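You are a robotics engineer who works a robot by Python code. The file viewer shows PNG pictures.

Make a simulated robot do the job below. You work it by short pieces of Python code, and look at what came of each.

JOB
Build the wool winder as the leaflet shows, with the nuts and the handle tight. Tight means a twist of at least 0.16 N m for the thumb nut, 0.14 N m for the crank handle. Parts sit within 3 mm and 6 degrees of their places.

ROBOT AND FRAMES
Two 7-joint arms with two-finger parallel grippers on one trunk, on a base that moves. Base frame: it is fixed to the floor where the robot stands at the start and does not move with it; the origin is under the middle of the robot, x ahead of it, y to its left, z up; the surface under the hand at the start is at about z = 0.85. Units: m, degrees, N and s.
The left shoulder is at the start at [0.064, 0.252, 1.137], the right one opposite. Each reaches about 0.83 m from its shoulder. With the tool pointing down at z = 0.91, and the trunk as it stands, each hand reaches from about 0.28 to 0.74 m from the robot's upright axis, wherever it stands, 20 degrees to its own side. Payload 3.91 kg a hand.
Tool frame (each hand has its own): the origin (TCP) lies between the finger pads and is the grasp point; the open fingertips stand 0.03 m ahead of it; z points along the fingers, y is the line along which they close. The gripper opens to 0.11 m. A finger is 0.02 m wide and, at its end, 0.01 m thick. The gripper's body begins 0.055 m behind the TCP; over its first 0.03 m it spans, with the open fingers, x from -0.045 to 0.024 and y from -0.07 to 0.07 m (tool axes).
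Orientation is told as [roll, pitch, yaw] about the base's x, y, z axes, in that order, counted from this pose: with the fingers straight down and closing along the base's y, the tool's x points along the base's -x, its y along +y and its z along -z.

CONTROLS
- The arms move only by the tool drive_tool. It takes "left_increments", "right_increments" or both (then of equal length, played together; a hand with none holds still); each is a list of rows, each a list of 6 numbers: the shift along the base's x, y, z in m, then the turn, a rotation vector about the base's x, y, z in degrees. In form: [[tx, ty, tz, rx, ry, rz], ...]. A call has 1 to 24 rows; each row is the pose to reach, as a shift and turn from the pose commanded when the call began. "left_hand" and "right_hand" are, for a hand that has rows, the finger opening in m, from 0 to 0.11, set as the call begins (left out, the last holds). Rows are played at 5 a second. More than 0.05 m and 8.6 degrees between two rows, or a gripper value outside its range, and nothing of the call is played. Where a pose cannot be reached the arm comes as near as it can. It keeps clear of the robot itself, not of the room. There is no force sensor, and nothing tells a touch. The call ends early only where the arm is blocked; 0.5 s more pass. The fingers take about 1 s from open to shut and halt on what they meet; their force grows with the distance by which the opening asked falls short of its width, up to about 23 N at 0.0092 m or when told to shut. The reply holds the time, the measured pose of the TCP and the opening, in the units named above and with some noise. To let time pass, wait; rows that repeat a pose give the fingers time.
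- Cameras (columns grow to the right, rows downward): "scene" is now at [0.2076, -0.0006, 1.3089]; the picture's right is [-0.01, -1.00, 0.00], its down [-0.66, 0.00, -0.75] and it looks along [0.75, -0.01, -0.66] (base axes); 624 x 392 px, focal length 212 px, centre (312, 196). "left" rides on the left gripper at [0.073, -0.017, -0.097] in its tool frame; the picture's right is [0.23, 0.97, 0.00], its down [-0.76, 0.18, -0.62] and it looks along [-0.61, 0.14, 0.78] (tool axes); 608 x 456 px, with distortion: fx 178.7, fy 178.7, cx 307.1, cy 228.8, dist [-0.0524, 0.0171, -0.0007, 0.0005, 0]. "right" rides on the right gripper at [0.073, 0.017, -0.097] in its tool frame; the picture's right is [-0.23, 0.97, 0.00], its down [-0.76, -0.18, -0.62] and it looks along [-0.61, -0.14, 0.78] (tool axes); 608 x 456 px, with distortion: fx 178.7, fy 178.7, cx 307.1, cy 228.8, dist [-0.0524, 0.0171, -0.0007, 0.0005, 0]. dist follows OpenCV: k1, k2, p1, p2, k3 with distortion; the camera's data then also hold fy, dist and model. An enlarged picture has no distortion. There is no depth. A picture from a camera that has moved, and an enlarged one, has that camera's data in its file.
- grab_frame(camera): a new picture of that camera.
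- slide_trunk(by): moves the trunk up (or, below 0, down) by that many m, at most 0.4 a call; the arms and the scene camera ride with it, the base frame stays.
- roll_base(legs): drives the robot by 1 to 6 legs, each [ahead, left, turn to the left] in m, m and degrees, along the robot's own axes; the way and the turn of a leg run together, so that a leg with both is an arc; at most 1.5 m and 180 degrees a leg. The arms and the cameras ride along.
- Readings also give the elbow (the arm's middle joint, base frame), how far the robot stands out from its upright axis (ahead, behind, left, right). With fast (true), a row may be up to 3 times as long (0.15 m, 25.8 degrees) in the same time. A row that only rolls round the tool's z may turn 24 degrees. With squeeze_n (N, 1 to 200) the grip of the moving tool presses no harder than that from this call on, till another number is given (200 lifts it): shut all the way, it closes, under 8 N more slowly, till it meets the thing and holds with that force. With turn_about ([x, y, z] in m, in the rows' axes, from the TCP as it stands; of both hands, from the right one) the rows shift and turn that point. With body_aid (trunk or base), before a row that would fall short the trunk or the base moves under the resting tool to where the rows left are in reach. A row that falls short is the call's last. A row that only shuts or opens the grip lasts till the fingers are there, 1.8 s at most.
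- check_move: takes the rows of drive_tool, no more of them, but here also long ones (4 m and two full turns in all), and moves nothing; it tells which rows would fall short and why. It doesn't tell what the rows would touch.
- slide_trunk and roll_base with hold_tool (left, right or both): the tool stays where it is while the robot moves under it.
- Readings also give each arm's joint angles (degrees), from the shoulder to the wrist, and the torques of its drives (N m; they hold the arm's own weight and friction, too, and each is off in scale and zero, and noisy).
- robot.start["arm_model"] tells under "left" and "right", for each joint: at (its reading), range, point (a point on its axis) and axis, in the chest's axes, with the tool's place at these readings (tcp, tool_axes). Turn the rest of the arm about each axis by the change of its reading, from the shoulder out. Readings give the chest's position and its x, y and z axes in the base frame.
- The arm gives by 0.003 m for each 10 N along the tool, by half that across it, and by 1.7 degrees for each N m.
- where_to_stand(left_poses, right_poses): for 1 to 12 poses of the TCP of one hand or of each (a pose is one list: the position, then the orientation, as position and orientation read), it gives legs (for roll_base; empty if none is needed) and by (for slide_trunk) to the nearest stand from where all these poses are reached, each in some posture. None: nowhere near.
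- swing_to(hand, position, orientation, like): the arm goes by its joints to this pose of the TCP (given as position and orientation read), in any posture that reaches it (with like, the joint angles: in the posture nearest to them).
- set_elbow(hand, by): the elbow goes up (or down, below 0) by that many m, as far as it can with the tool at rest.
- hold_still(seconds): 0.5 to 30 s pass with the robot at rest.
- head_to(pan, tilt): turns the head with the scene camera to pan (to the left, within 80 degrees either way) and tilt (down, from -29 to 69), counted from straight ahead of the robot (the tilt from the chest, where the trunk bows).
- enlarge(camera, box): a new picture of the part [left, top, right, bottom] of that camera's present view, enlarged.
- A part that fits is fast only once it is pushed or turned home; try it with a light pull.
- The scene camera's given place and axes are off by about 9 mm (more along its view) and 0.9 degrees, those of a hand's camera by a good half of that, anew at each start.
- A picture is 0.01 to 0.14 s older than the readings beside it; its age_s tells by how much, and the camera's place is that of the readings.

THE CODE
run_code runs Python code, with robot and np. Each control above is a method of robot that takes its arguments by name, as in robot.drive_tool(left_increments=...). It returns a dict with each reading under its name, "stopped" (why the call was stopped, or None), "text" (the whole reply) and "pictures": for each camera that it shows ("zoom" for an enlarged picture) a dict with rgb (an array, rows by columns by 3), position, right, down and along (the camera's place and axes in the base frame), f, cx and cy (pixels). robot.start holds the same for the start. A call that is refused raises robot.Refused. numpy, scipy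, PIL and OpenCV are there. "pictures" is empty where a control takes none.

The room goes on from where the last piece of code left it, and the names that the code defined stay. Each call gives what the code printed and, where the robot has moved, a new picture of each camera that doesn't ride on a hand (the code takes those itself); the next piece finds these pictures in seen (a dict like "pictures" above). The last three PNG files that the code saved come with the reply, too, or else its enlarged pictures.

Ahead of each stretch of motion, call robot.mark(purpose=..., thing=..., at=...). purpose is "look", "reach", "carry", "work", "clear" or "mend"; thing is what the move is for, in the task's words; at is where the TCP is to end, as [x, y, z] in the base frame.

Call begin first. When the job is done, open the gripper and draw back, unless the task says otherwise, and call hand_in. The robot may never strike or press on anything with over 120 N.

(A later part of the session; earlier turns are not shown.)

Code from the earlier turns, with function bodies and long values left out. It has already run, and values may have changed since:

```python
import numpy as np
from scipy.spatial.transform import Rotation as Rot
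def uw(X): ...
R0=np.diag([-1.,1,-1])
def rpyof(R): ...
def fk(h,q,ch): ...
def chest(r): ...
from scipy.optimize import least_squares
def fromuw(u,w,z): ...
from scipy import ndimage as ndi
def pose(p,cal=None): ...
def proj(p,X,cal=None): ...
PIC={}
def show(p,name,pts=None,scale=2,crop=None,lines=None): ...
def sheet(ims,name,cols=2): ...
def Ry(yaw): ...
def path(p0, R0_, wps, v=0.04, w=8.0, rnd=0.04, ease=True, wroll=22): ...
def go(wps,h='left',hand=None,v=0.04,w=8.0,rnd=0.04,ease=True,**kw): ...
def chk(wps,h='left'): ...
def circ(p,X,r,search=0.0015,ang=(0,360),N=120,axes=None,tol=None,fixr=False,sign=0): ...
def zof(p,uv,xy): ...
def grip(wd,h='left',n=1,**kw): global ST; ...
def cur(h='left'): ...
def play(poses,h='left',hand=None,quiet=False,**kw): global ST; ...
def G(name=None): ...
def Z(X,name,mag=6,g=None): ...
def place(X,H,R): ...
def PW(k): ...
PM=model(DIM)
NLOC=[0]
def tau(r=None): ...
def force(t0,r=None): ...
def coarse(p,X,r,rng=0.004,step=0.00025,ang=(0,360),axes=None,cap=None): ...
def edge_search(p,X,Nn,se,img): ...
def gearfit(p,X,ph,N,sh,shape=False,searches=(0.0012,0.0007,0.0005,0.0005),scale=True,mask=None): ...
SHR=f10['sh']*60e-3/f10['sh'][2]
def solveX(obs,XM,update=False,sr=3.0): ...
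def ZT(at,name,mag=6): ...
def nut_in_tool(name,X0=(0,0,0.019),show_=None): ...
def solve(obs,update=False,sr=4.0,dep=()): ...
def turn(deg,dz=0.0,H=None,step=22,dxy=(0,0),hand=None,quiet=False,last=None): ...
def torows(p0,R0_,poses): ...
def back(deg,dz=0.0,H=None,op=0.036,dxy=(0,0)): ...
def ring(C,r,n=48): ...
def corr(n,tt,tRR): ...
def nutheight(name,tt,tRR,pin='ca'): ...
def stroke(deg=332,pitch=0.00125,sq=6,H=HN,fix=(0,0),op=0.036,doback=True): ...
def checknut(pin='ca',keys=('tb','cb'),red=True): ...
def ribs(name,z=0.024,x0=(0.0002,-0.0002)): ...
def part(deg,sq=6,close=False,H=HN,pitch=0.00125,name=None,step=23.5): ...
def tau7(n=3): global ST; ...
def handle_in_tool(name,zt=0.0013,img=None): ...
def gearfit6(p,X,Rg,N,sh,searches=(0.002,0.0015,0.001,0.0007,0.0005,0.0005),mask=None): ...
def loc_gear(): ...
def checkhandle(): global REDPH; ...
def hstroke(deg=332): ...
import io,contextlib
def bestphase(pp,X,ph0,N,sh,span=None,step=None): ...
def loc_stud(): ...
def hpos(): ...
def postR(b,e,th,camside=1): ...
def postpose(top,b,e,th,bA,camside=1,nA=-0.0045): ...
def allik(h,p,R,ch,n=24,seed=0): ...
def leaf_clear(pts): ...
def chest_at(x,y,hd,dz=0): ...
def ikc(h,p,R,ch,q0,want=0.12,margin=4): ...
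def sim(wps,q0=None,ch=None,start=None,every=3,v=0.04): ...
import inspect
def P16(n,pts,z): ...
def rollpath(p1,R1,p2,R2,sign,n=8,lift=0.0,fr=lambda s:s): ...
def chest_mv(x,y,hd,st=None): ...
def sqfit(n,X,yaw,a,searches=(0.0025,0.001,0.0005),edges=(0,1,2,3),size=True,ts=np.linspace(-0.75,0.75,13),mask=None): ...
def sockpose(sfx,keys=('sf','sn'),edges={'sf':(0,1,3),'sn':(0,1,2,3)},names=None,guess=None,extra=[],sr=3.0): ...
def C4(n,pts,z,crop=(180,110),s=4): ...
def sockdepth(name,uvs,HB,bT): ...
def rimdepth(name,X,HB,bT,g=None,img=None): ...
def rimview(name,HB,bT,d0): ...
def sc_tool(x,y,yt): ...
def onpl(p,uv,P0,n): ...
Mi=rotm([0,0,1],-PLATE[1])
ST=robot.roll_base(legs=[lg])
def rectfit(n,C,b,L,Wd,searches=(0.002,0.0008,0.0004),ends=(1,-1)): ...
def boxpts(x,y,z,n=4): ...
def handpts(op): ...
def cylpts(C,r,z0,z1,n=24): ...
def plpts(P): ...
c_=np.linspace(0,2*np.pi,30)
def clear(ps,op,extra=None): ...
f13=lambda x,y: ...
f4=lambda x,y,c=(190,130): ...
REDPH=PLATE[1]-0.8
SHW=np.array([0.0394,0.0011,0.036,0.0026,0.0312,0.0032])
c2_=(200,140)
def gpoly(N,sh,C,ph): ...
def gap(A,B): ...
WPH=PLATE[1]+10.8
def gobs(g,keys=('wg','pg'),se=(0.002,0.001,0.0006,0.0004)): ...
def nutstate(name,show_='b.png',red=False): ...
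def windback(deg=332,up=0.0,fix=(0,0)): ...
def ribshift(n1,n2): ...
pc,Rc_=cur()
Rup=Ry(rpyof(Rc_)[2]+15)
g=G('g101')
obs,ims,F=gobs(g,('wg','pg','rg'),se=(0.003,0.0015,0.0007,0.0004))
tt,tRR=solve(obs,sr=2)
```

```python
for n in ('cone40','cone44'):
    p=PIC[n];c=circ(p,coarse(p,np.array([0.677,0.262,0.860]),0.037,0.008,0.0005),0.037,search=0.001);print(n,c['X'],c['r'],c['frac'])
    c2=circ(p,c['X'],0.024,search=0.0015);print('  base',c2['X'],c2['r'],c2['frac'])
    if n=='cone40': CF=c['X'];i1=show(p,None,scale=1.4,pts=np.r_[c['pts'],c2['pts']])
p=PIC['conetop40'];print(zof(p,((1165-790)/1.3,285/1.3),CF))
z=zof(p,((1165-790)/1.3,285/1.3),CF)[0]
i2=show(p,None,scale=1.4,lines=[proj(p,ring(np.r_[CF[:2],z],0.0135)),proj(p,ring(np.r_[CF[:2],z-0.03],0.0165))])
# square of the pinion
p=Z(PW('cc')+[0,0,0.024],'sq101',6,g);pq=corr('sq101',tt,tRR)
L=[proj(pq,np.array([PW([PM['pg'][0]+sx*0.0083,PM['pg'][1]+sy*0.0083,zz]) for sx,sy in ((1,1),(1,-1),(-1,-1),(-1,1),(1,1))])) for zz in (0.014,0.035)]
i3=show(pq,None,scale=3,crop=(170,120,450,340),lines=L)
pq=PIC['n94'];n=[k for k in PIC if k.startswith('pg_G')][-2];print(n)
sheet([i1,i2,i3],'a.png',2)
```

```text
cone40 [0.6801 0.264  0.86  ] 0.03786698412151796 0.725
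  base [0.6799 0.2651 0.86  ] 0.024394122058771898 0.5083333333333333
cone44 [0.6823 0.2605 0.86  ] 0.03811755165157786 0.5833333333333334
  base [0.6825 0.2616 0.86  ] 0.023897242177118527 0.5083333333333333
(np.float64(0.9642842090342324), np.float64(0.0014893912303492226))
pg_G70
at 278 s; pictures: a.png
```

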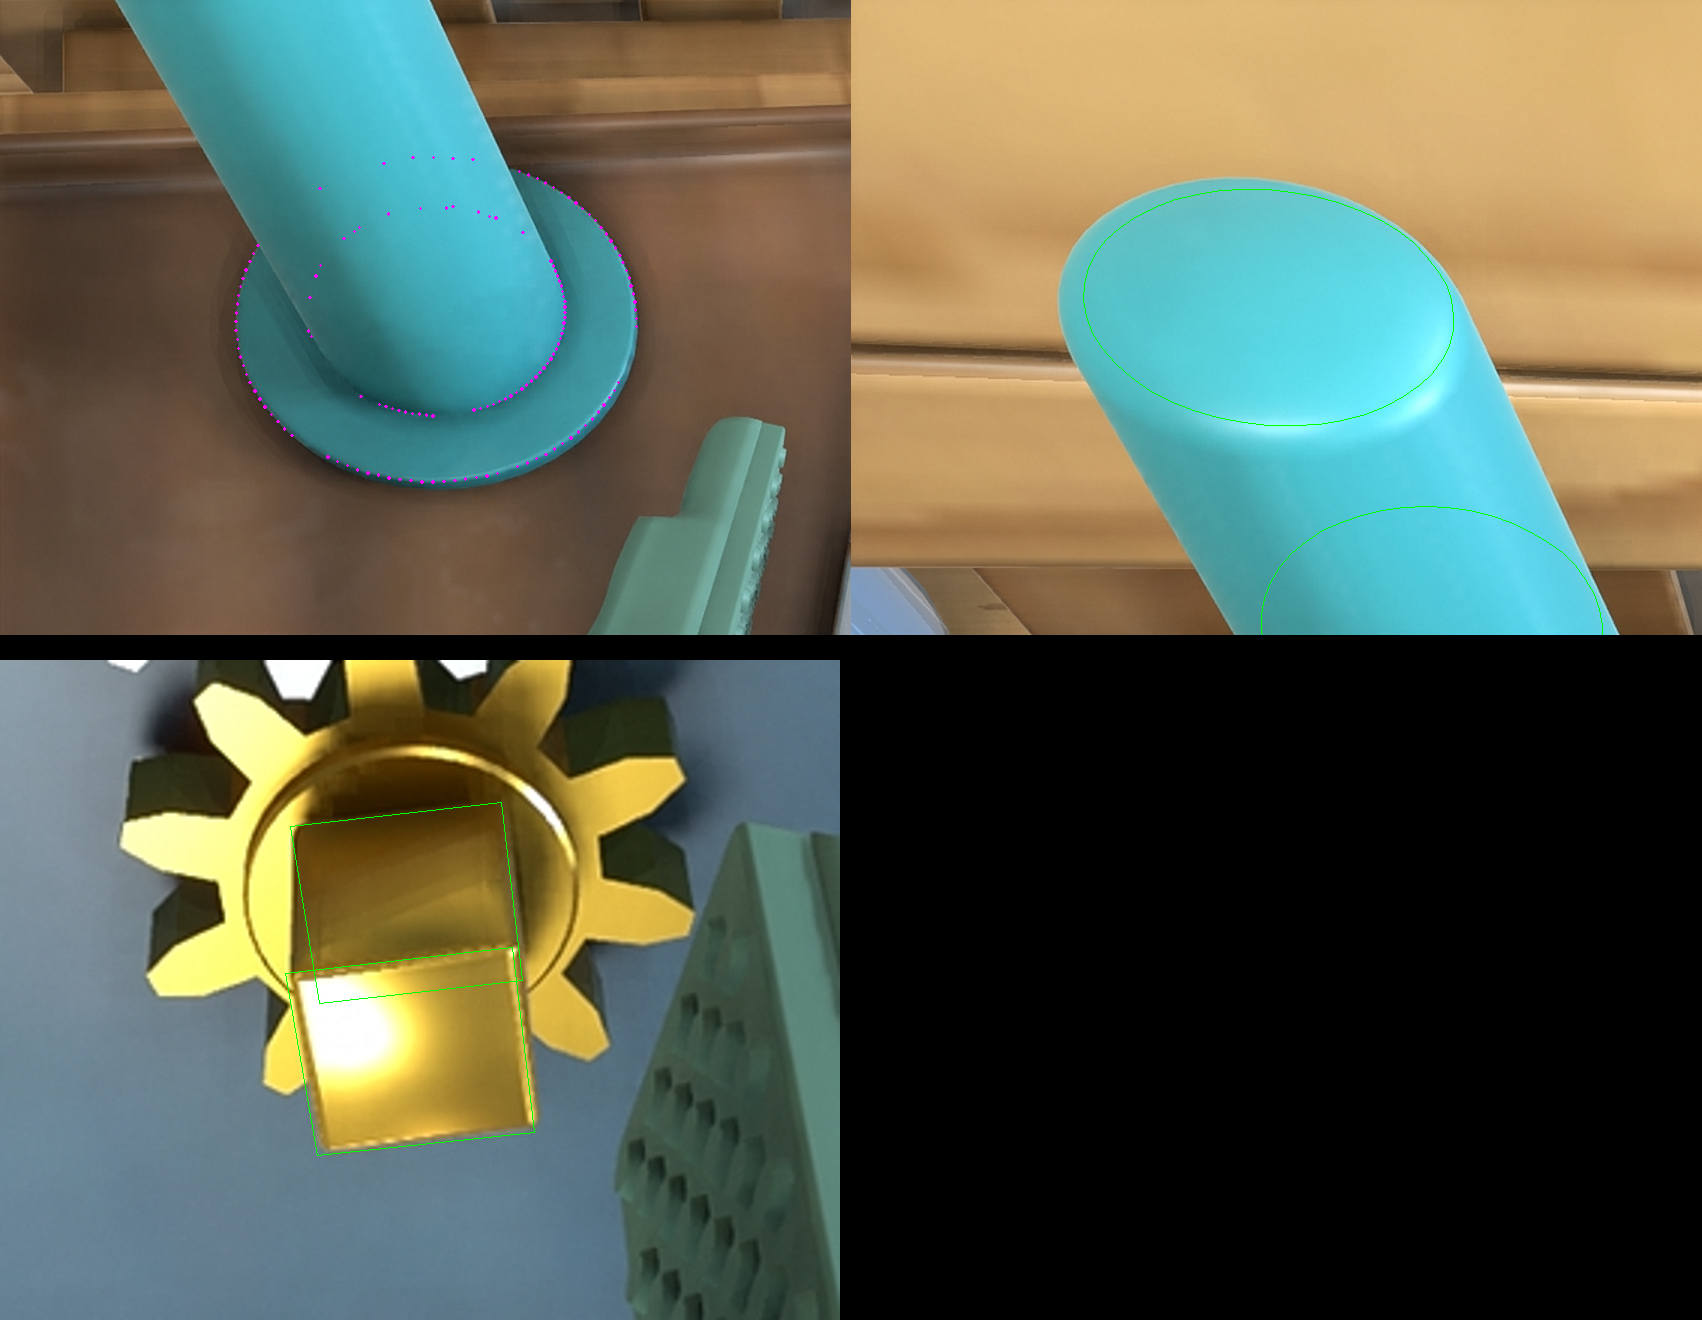

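```python
CN=np.array([0.681,0.263,0.968])
robot.mark(purpose='reach',thing='teal cone',at=[0.681,0.263,0.948])
Wp=[(fromuw(0.77,0.06,1.03),Ry(-75)),(fromuw(0.66,0.30,1.04),Ry(5)),(np.r_[CN[:2],1.02],Ry(58))];sim(Wp);chk(Wp)
print(clear(path(*cur(),Wp,0.01,8,0.08),0.06))
go(Wp,hand=0.060,v=0.045,w=8.4,rnd=0.08)
g=G('g102');show(g,'a.png',scale=1.6);p=Z([0.681,0.263,0.90],'cone102',2.6,g)
c=circ(p,coarse(p,np.array([0.681,0.263,0.860]),0.038,0.008,0.0005),0.038,search=0.001);print(c['X'],c['r'],c['frac'])
show(p,'b.png',scale=1.6,pts=c['pts'])
```

```text
0 [ 0.807 -0.113  1.006] [ 102.   32. -102.   68.   95.  -80.  -58.] 0.0 elbow [0.614 0.122 1.248] wrist [ 0.807 -0.113  1.196] leaf 0.116
3 [ 0.792 -0.043  1.016] [ 104.   44. -104.   80.   95.  -80.  -34.] 0.0 elbow [0.599 0.192 1.258] wrist [ 0.792 -0.043  1.206] leaf 0.122
6 [0.777 0.028 1.025] [ 107.   56. -105.   89.   94.  -81.  -13.] 0.0 elbow [0.572 0.253 1.264] wrist [0.777 0.028 1.215] leaf 0.155
9 [0.753 0.099 1.032] [ 109.   68. -105.   96.   92.  -82.    7.] 0.0 elbow [0.531 0.31  1.263] wrist [0.753 0.099 1.222] leaf 0.202
12 [0.72  0.171 1.035] [ 111.   80. -106.  103.   90.  -84.   25.] 0.0 elbow [0.477 0.359 1.255] wrist [0.72  0.171 1.225] leaf 0.258
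15 [0.687 0.243 1.038] [ 112.   92. -105.  106.   89.  -87.   41.] 0.0 elbow [0.417 0.393 1.244] wrist [0.686 0.243 1.228] leaf 0.323
18 [0.65  0.317 1.038] [ 112.  104. -103.  106.   87.  -90.   54.] 0.0 elbow [0.356 0.413 1.232] wrist [0.65  0.317 1.228] leaf 0.377
21 [0.6   0.399 1.029] [ 112.  115. -101.  103.   85.  -90.   64.] 0.0 elbow [0.292 0.42  1.22 ] wrist [0.6   0.399 1.219] leaf 0.377
24 [0.55 0.48 1.02] [ 112.  123. -100.   95.   84.  -90.   72.] 0.0 elbow [0.248 0.418 1.213] wrist [0.55 0.48 1.21] leaf 0.377
every row is in reach
{'longpost': 97, 'ring': 104, 'handle': 30, 'pinb': 69, 'pinion': 81, 'leaf': 92, 'prop': 167, 'shortpost': 141}
t 284.0 stopped None | pos [0.6822, 0.2639, 1.0189] rpy [-0.2, 0.3, 58.4] w 0.0598 
   q [115.0, 123.1, -100.4, 94.6, 82.9, -91.7, 71.7] tau [-1.47, -2.51, 9.82, 0.54, 0.0, 0.07, 0.06] elbow [0.2507 0.4156 1.2026] chest z 1.2498
   read-cmd mm [ 1.2  0.9 -1.1]
[0.6807 0.2618 0.86  ] 0.03780015232312753 0.8083333333333333
at 284 s; pictures: scene, a.png, b.png
```

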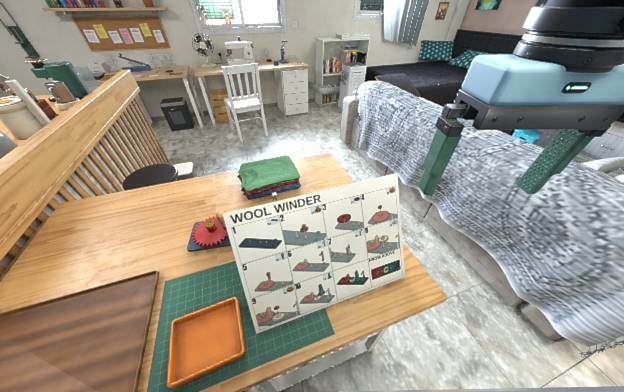

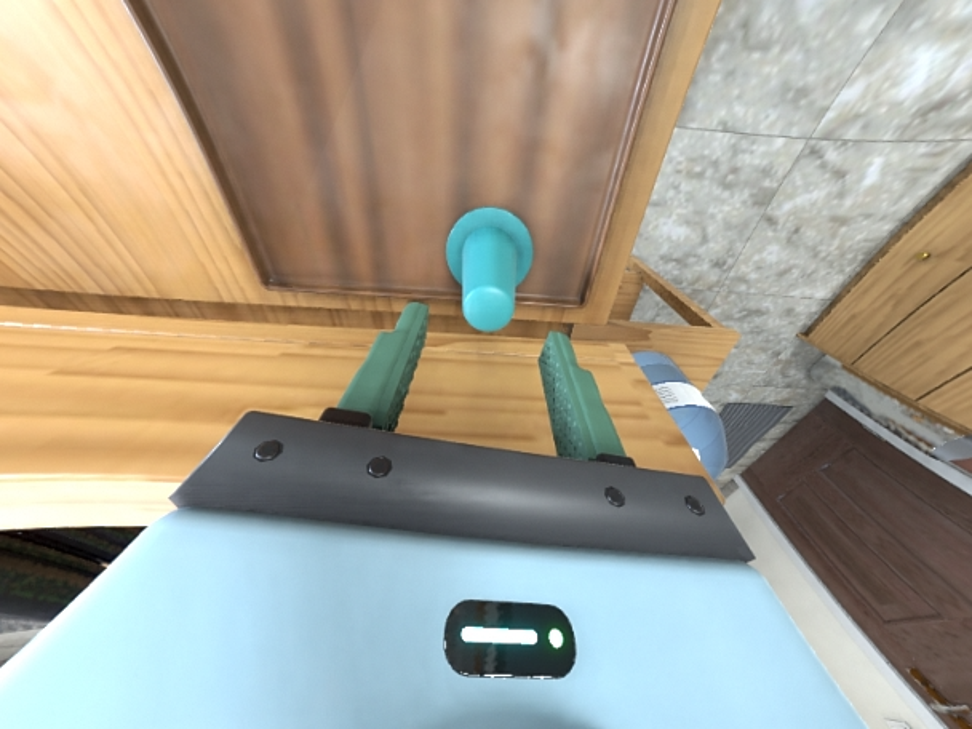

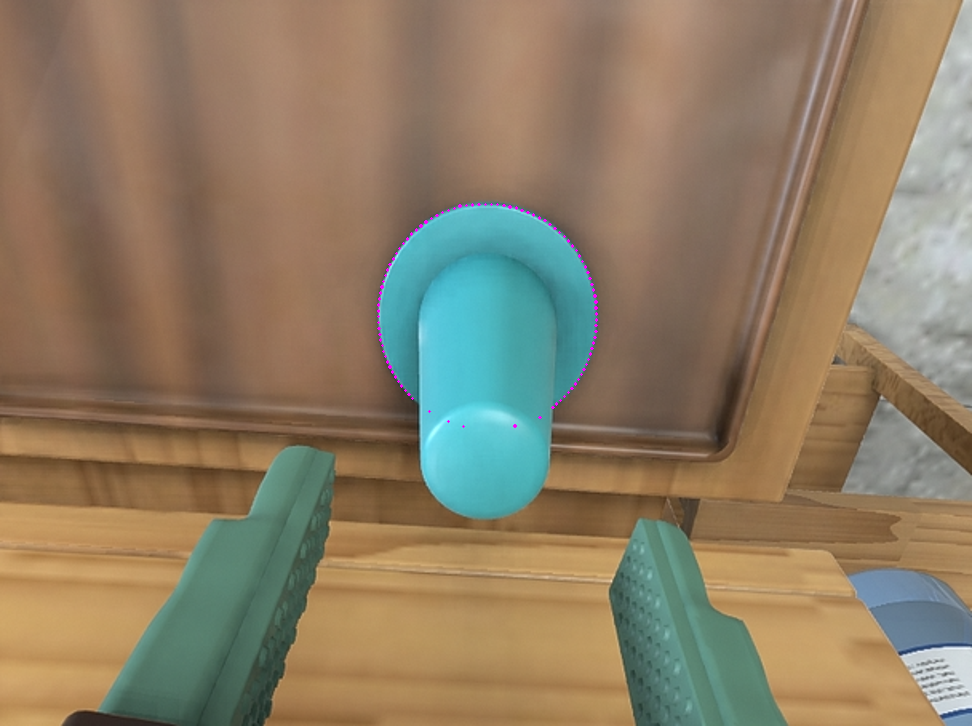

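```python
t0=tau();go([(np.array([0.6809,0.2623,0.948]),Ry(58))],v=0.022,hand=0.054);force(t0)
RF=0.038;TF=0.0045
def conefit(name,X0,tilt=(0,0),search=(0.0015,0.0006,0.0004),free=(0,1,2),r=None,show_=None,pic=None):
    """flange in the tool frame (R0 world): X0 = centre of its underside; near rim = lower edge, far rim = upper edge"""
    p=pic or PIC[name];img=ndi.gaussian_filter(p['rgb'].astype(float),(0.6,0.6,0));o=pose(p)[0];x=np.r_[np.array(X0)*1e3,tilt,(r or RF)*1e3];a=np.linspace(0,2*np.pi,180,endpoint=False)
    def mod(x):
        M=Rot.from_rotvec([x[3],x[4],0],degrees=True).as_matrix();N=np.c_[np.cos(a),np.sin(a),0*a]@M.T;P=x[:3]*1e-3+N*x[5]*1e-3
        near=((o-P)*N).sum(1)>0;return P+np.outer(~near,M[:,2])*TF,N
    free=list(free)
    for se in search:
        P,N=mod(x);d,ok=edge_search(p,P,N,se,img);E=P+d[:,None]*N;Euv=proj(p,E)
        uv_in=proj(p,P-N*0.002).round().astype(int).clip(0,[img.shape[1]-1,img.shape[0]-1]);uv_out=proj(p,P+N*0.002).round().astype(int).clip(0,[img.shape[1]-1,img.shape[0]-1])
        teal=lambda uv:(lambda c:(c[:,1]>c[:,0]*1.3)&(c[:,2]>0.93*c[:,1])&(c[:,2]<1.22*c[:,1]))(img[uv[:,1],uv[:,0]])
        ok&=teal(uv_in)&~teal(uv_out)
        def f(y):
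            z=x.copy();z[free]=y;P2,N2=mod(z);q=proj(p,P2);T=proj(p,P2+np.cross([0,0,1],N2)*1e-4)-q;T/=np.linalg.norm(T,axis=1)[:,None]
            return np.r_[((Euv-q)[:,0]*T[:,1]-(Euv-q)[:,1]*T[:,0])[ok],(y-x[free])*0.02]
        s=least_squares(f,x[free],loss='cauchy',f_scale=0.3);x[free]=s.x
    print('flange',x.round(2),'n',ok.sum(),'rms px %.2f'%np.median(abs(s.fun[:ok.sum()])))
    if show_: show(p,show_,scale=2,pts=Euv[ok])
    return x
p=ZT([0.005,0,0.085],'cf103',4.5);x=conefit('cf103',[0,0,-0.0925],search=(0.003,0.001,0.0005),show_='b.png');x=conefit('cf103',x[:3]*1e-3*[1,1,0]+[0,0,-0.0925],free=(0,1,5))
p=ZT([0,0,0.0],'ct103',2.5);show(p,'a.png',scale=1.6)
```

```text
t 285.5 stopped None | pos [0.681, 0.2624, 0.9458] rpy [-0.2, 0.3, 58.4] w 0.0539 
   q [116.9, 122.3, -113.5, 91.8, 81.5, -80.2, 71.5] tau [-1.09, -3.26, 10.05, 0.4, 0.09, 0.18, -0.02] elbow [0.2564 0.4152 1.1908] chest z 1.2499
   read-cmd mm [ 0.1  0.1 -2.2]
   force of hand on world N [1.6 0.  0.1] moment [-0.12  0.19 -0.08]
flange [  0.69   1.55 -93.95   0.     0.    38.  ] n 126 rms px 0.20
flange [  0.1    1.42 -92.5    0.     0.    37.7 ] n 129 rms px 0.21
at 285 s; pictures: scene, b.png, a.png
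```

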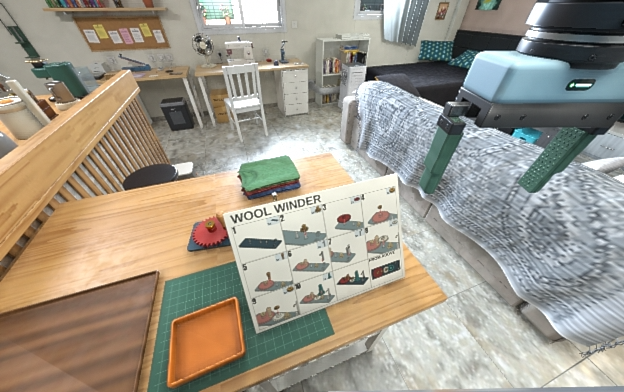

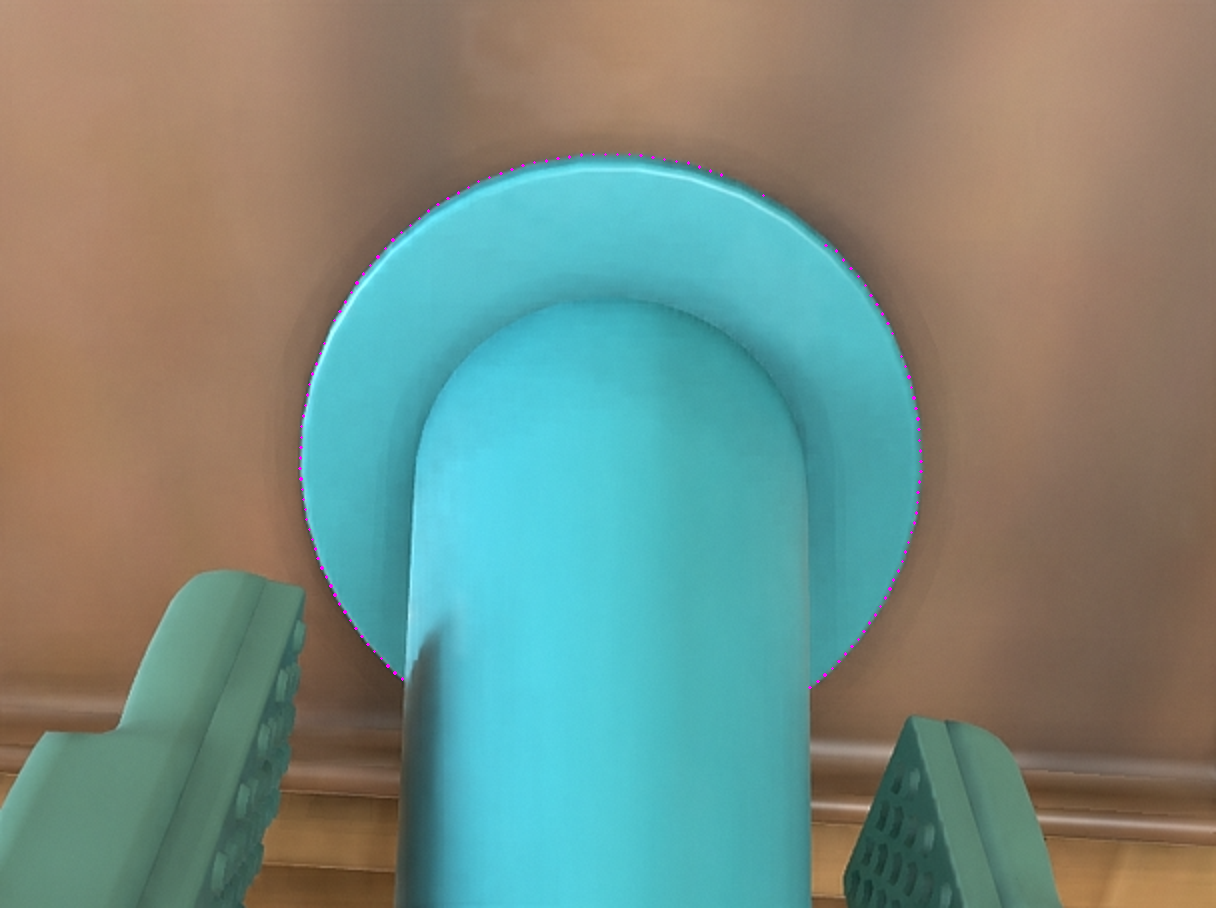

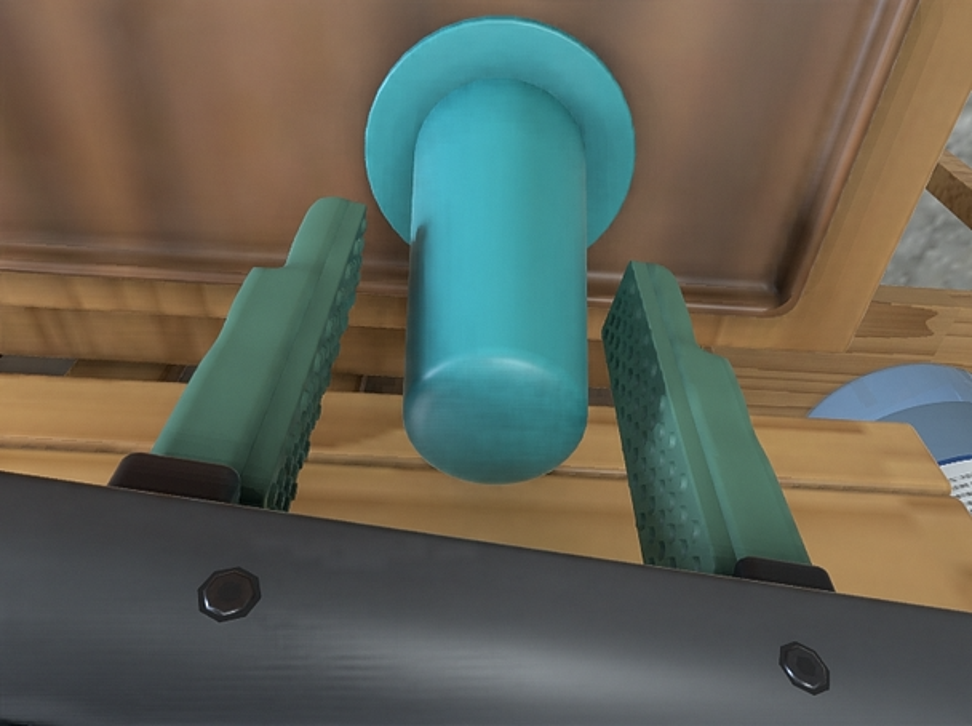

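```python
def topfit(name,X0,r=0.0148,search=(0.002,0.0008,0.0004),free=(0,1)):
    p=PIC[name];img=ndi.gaussian_filter(p['rgb'].astype(float),(0.6,0.6,0));o=pose(p)[0];x=np.r_[np.array(X0),r]*1e3;d0=np.array(X0)-o;a0=np.arctan2(d0[1],d0[0]);a=a0+np.radians(np.linspace(-70,70,57));free=list(free)
    N=np.c_[np.cos(a),np.sin(a),0*a];mod=lambda x:x[:3]*1e-3+N*x[3]*1e-3
    for se in search:
        P=mod(x);d,ok=edge_search(p,P,N,se,img);E=P+d[:,None]*N;Euv=proj(p,E)
        def f(y):
            z=x.copy();z[free]=y;P2=mod(z);q=proj(p,P2);T=proj(p,P2+np.cross([0,0,1],N)*1e-4)-q;T/=np.linalg.norm(T,axis=1)[:,None]
            return np.r_[((Euv-q)[:,0]*T[:,1]-(Euv-q)[:,1]*T[:,0])[ok],(y-x[free])*0.02]
        s=least_squares(f,x[free],loss='cauchy',f_scale=0.3);x[free]=s.x
    print('top',x.round(2),'n',ok.sum(),'rms px %.2f'%np.median(abs(s.fun[:ok.sum()])));return x,Euv[ok]
p=ZT([0,0,-0.015],'ctop103',5)
xt0,pts=topfit('ctop103',[0.0003,0.0012,0.015],search=(0.003,0.0015,0.0008,0.0004),free=(1,2,3));i1=show(p,None,scale=1.4,pts=pts)
pc,Rc_=cur();play([(pc+Rc_[:,1]*0.0013,Rc_)]*5,hand=0.0,squeeze_n=14);force(t0)
p=ZT([0.005,0,0.085],'cf104',4.5);xf=conefit('cf104',[0.0005,0.0003,-0.094],search=(0.003,0.001,0.0005),show_='b.png')
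p=ZT([0,0,-0.015],'ctop104',5);xt,pts=topfit('ctop104',xt0[:3]*1e-3-[0,0.0012,0],r=xt0[3]*1e-3);sheet([i1,show(p,None,scale=1.4,pts=pts)],'a.png')
```

```text
top [ 0.3   1.32 15.53 14.55] n 57 rms px 0.19
t 286.6 stopped None | pos [0.6803, 0.2634, 0.9459] rpy [0.2, 0.1, 58.4] w 0.0368 
   q [116.6, 122.4, -113.4, 92.1, 81.4, -80.4, 71.7] tau [-1.71, -2.58, 10.19, 0.7, 0.06, 0.19, -0.04] elbow [0.2526 0.4144 1.1955] chest z 1.2499
   read-cmd mm [ 0.5  0.4 -2.1]
   force of hand on world N [-0.1  0.   0.7] moment [-0.1 -0.1 -0.1]
flange [  0.65  -0.25 -93.98   0.     0.    38.  ] n 115 rms px 0.21
top [ 0.42  0.08 15.53 14.55] n 57 rms px 0.15
at 287 s; pictures: scene, b.png, a.png
```

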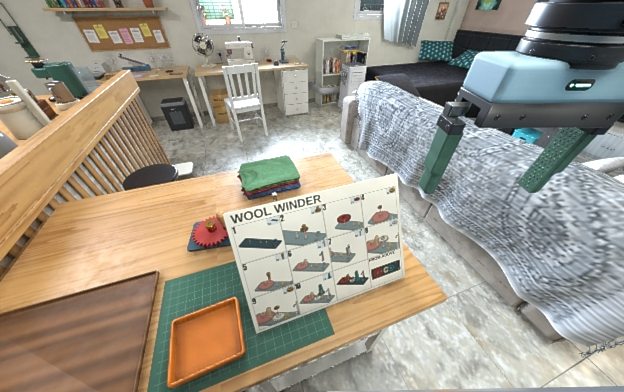

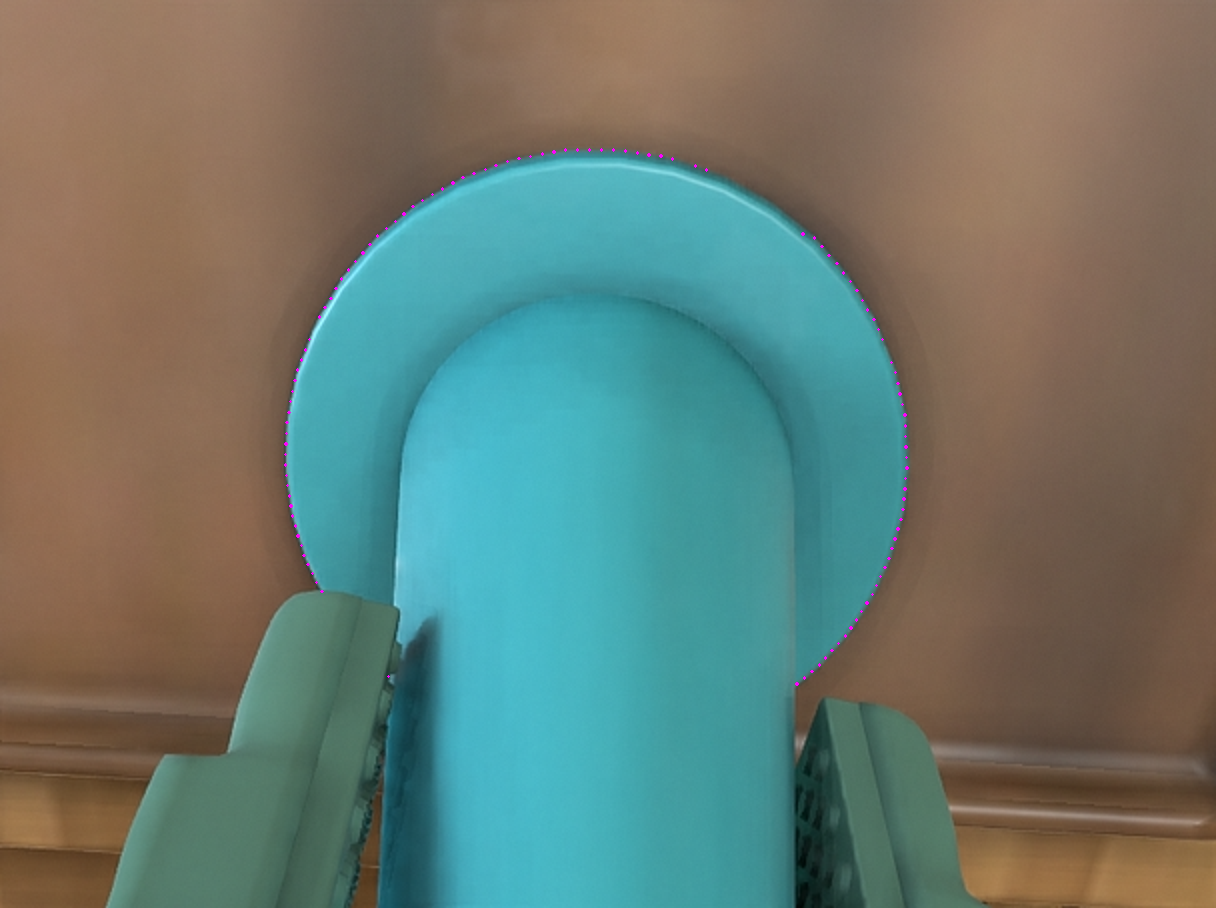

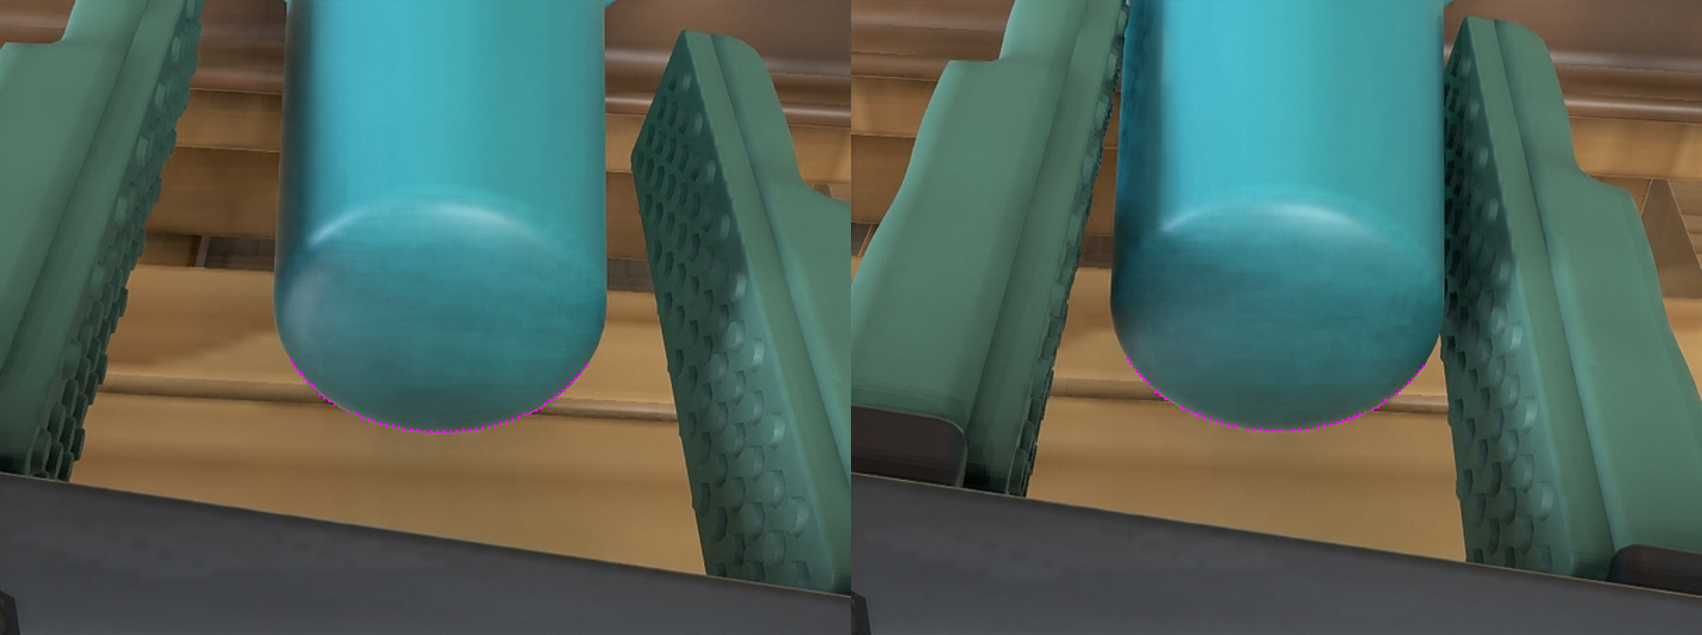

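```python
RF=0.0376;HC=np.array([0.0,-0.0004,0.092]);SQ=PW([PM['pg'][0],PM['pg'][1],0.035]);RCn=Ry(12);pCn=place(SQ,HC,RCn)
robot.mark(purpose='carry',thing='teal cone',at=(pCn-[0,0,0.021]).tolist())
pc,Rc_=cur()
Wp=[(pc+[0,0,0.05],Rc_),(fromuw(0.68,0.28,1.06),Ry(45)),(fromuw(0.80,0.0,1.072),Ry(22)),(pCn+[0,0,0.07],RCn),(pCn+[0,0,0.013],RCn)]
coneP=np.concatenate([np.c_[r_*np.cos(c_),r_*np.sin(c_),0*c_+z_] for r_,z_ in ((0.038,0.092),(0.02,0.092),(0.001,0.092),(0.038,0.087),(0.022,0.06))])
print(clear(path(pc,Rc_,Wp,0.006,8,0.03),0.037,coneP));sim(Wp)
go(Wp,v=0.04,rnd=0.03);pts=fk('left',ST['left_joint angles'],chest(ST))[2];print(uw(pts[3]),leaf_clear(pts))
g=G('g105');show(g,'a.png',scale=1.6,pts=proj(g,np.array([PW(k) for k in PM])))
p=ZT([0.005,0,0.085],'cf105',4.5);xf=conefit('cf105',[0.0,-0.0003,-0.092],search=(0.003,0.001,0.0005),show_='b.png')
p=ZT([0,0,-0.015],'ctop105',5);xt,pts=topfit('ctop105',xt[:3]*1e-3,r=xt0[3]*1e-3)
Z(PW('sn'),'sn105',6,g);Z(PW('sf'),'sf105',6,g)
sheet([show(n,None,scale=4,crop=(200,140,410,320),pts=proj(PIC[n],np.array([PW(k) for k in PM]))) for n in ('sn105','sf105')],'c.png')
```

```text
{'longpost': 27, 'ring': 26, 'handle': 26, 'pinb': 16, 'pinion': 15, 'leaf': 71, 'prop': 113, 'shortpost': 55}
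0 [0.551 0.477 0.987] [ 115.  123. -106.   95.   82.  -87.   72.] 0.0 elbow [0.249 0.417 1.2  ] wrist [0.551 0.477 1.177] leaf 0.375
3 [0.611 0.386 1.027] [ 116.  113. -104.  103.   84.  -92.   84.] 0.0 elbow [0.304 0.419 1.212] wrist [0.611 0.386 1.217] leaf 0.375
6 [0.673 0.289 1.056] [ 117.   98. -104.  105.   88.  -92.   93.] 0.0 elbow [0.387 0.404 1.234] wrist [0.673 0.289 1.246] leaf 0.369
9 [0.722 0.182 1.064] [ 116.   82. -105.  102.   92.  -89.   98.] 0.0 elbow [0.472 0.362 1.258] wrist [0.722 0.182 1.254] leaf 0.272
12 [0.769 0.073 1.069] [ 113.   63. -104.   92.   95.  -86.   98.] 0.0 elbow [0.548 0.288 1.275] wrist [0.769 0.073 1.259] leaf 0.192
15 [ 0.801 -0.04   1.07 ] [ 110.   44. -102.   79.   98.  -85.   94.] 0.0 elbow [0.598 0.192 1.281] wrist [ 0.801 -0.04   1.26 ] leaf 0.138
18 [ 0.801 -0.158  1.065] [ 108.   26. -101.   65.   99.  -85.   92.] 0.0 elbow [0.616 0.088 1.276] wrist [ 0.801 -0.158  1.255] leaf 0.115
20 [ 0.801 -0.192  1.007] [ 102.   20. -102.   57.   97.  -80.   90.] 0.0 elbow [0.615 0.05  1.244] wrist [ 0.801 -0.192  1.197] leaf 0.083
t 291.5 stopped None | pos [0.6874, -0.4544, 1.0058] rpy [0.2, 0.1, 12.1] w 0.0365 
   q [101.1, 18.9, -102.7, 55.6, 97.7, -80.2, 89.4] tau [21.34, 0.85, 8.06, -0.78, 0.08, 0.05, 0.06] elbow [0.6147 0.0447 1.2459] chest z 1.2521
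   read-cmd mm [ 0.5 -0.4 -1.3]
[0.6118 0.0459 1.2455] 0.0814990276589386
flange [ -0.21  -0.38 -91.95   0.     0.    37.6 ] n 45 rms px 0.14
top [ 0.57  0.04 15.53 14.55] n 57 rms px 0.11
at 291 s; pictures: scene, a.png, b.png, c.png
```

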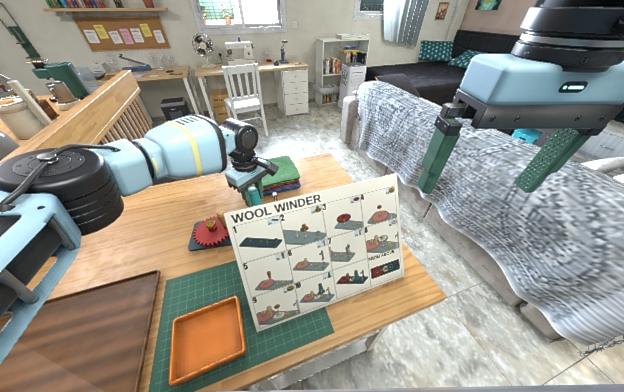

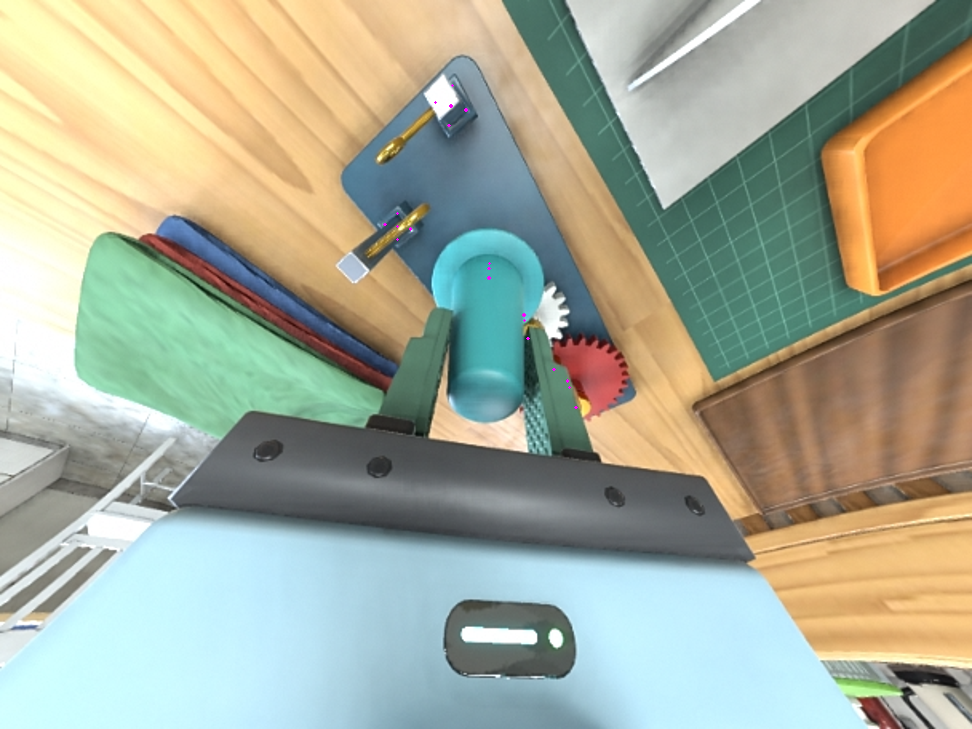

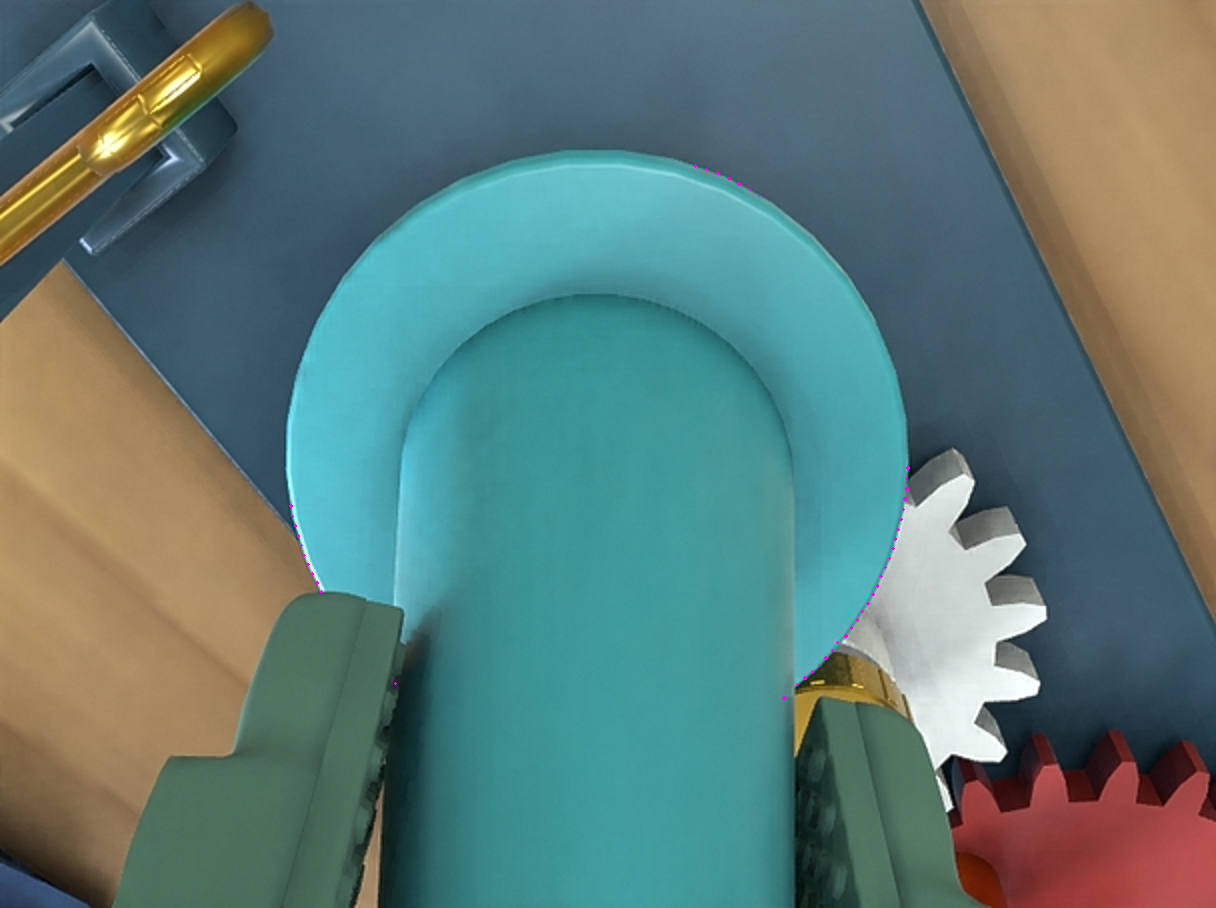

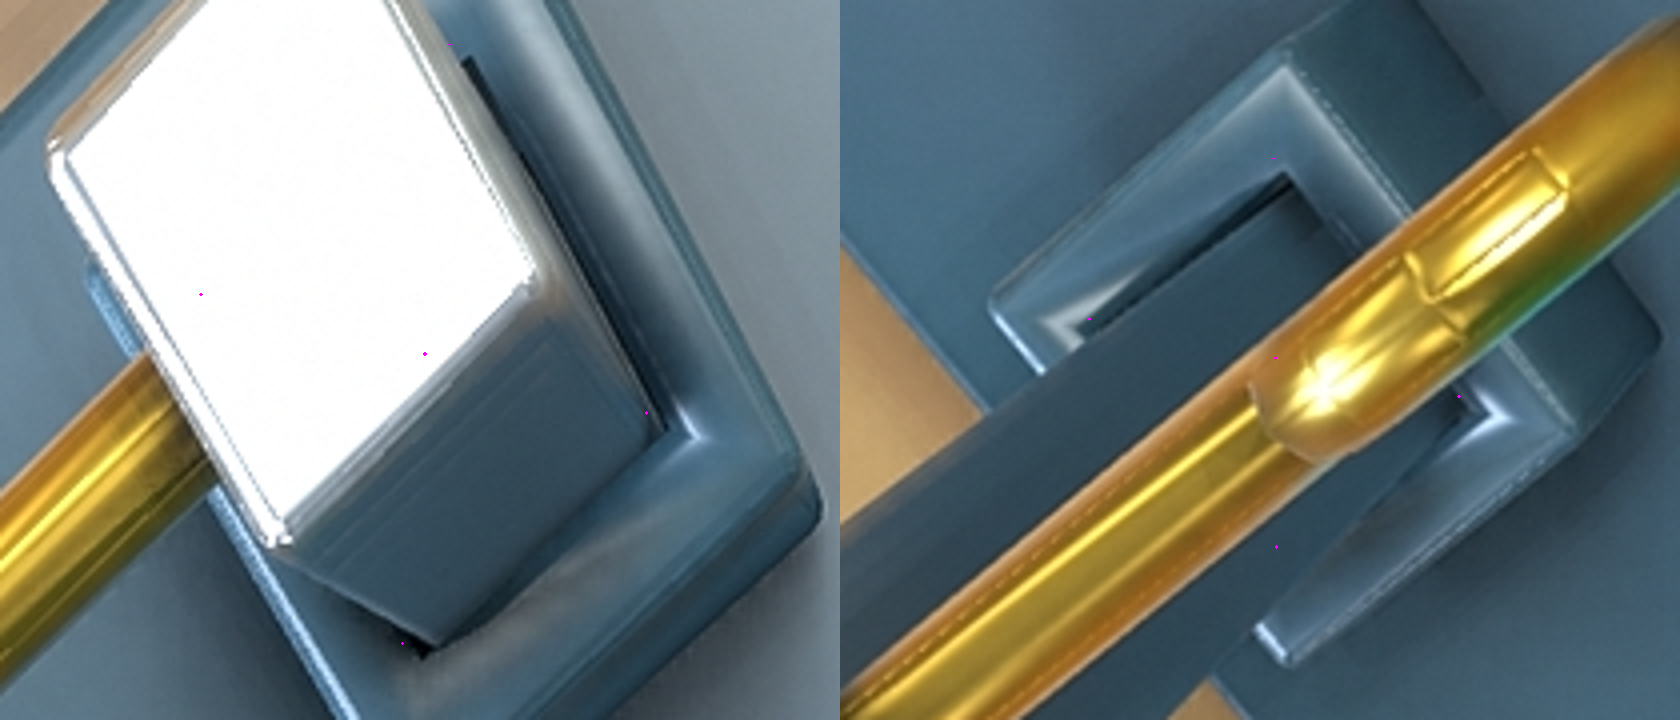

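```python
src=inspect.getsource(conefit).replace("(c[:,2]<1.22*c[:,1])","(c[:,2]<1.16*c[:,1])");exec(src)
xf=conefit('cf105',[0.0,-0.0003,-0.092],search=(0.001,0.0005),show_='b.png')
def occl(P):
    pc,Rc_=cur();o=pc+Rc_@np.array([0.073,-0.017,-0.097]);ok=np.ones(len(P),bool)
    oT=Rc_.T@(o-pc);PT=(P-pc)@Rc_
    for z_,r_ in ((0.092,0.040),(0.087,0.040),(0.06,0.024),(0.03,0.022),(0,0.02),(-0.016,0.018)):
        s=(z_-oT[2])/(PT[:,2]-oT[2]);Q=oT+(PT-oT)*s[:,None];ok&=np.hypot(Q[:,0],Q[:,1])>r_
    for z_ in np.linspace(-0.055,0.03,18):
        s=(z_-oT[2])/(PT[:,2]-oT[2]);Q=oT+(PT-oT)*s[:,None];ok&=~((abs(Q[:,0])<0.013)&(abs(Q[:,1])<0.037))
    for C,r_,zs_ in ((PW('cs'),0.0145,np.linspace(0.88,0.95,12)),(PW('cb'),0.0165,np.linspace(0.88,0.909,6)),(PW('ca'),0.0175,np.linspace(0.88,0.909,6))):
        for z_ in zs_:
            s=(z_-o[2])/(P[:,2]-o[2]);Q=o+(P-o)*s[:,None];ok&=np.hypot(*(Q-C)[:,:2].T)>r_
    return ok
def gobs2(g,keys=('wg','rg'),se=(0.002,0.001,0.0006,0.0004)):
    NLOC[0]+=1;obs=[];ims=[];F={}
    for k in keys:
        n='%s_G%d'%(k,NLOC[0]);N,sh,ph,mag={'wg':(18,SHW,WPH,5.0),'rg':(30,SHR,REDPH,3.5)}[k]
        Z(PW(k),n,mag,g)
        with contextlib.redirect_stdout(io.StringIO()): f=gearfit(n,PW(k),ph,N,sh,searches=se,mask=occl,scale=False)
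        F[k]=f;obs.append((n,k,*f['uv']));ims.append(show(n,None,pts=f['pts'],scale=1.2));print(' ',k,'n',f['n'],'phase',round(f['ph']-ph,2))
    return obs,ims,F
PM['rg']=np.array([-0.0001,0.0003,0.01])
obs,ims,F=gobs2(g);sheet(ims,'a.png')
so=[('sn105','sn0',*f4(470,58,c2_)),('sn105','sn1',*f4(668,430,c2_)),('sn105','sn2',*f4(424,659,c2_)),('sf105','sf0',*f4(444,172,c2_)),('sf105','sf1',*f4(632,410,c2_))]
tt,tRR=solve(so+obs*2,sr=4);HC=R0@(xf[:3]*1e-3);print('cone - square (plate frame)',Mi@(tt+tRR@HC-SQ)*1000,rpyof(tRR))
tt2,tRR2=solve(so+obs*2,sr=1);print('cone - square (plate frame)',Mi@(tt2+tRR2@HC-SQ)*1000)
```

```text
flange [ -0.32  -0.39 -91.77   0.     0.    37.6 ] n 99 rms px 0.22
  wg n 49 phase -0.18
  rg n 162 phase -0.42
seen-cmd mm [-0.3  -1.04 -0.77] deg [ 0.09 -0.04  0.13] res [0.07, 0.04, 0.08, 0.12, 0.04, 0.07, 0.39, 0.07, 0.39]
cone - square (plate frame) [ 1.0987  0.0116 12.4591] [ 0.0825 -0.0571 12.1342]
seen-cmd mm [-0.21 -0.87 -0.71] deg [ 0.02 -0.    0.1 ] res [0.05, 0.07, 0.11, 0.14, 0.01, 0.03, 0.5, 0.03, 0.5]
cone - square (plate frame) [ 1.0424  0.0187 12.5195]
at 291 s; pictures: b.png, a.png
```

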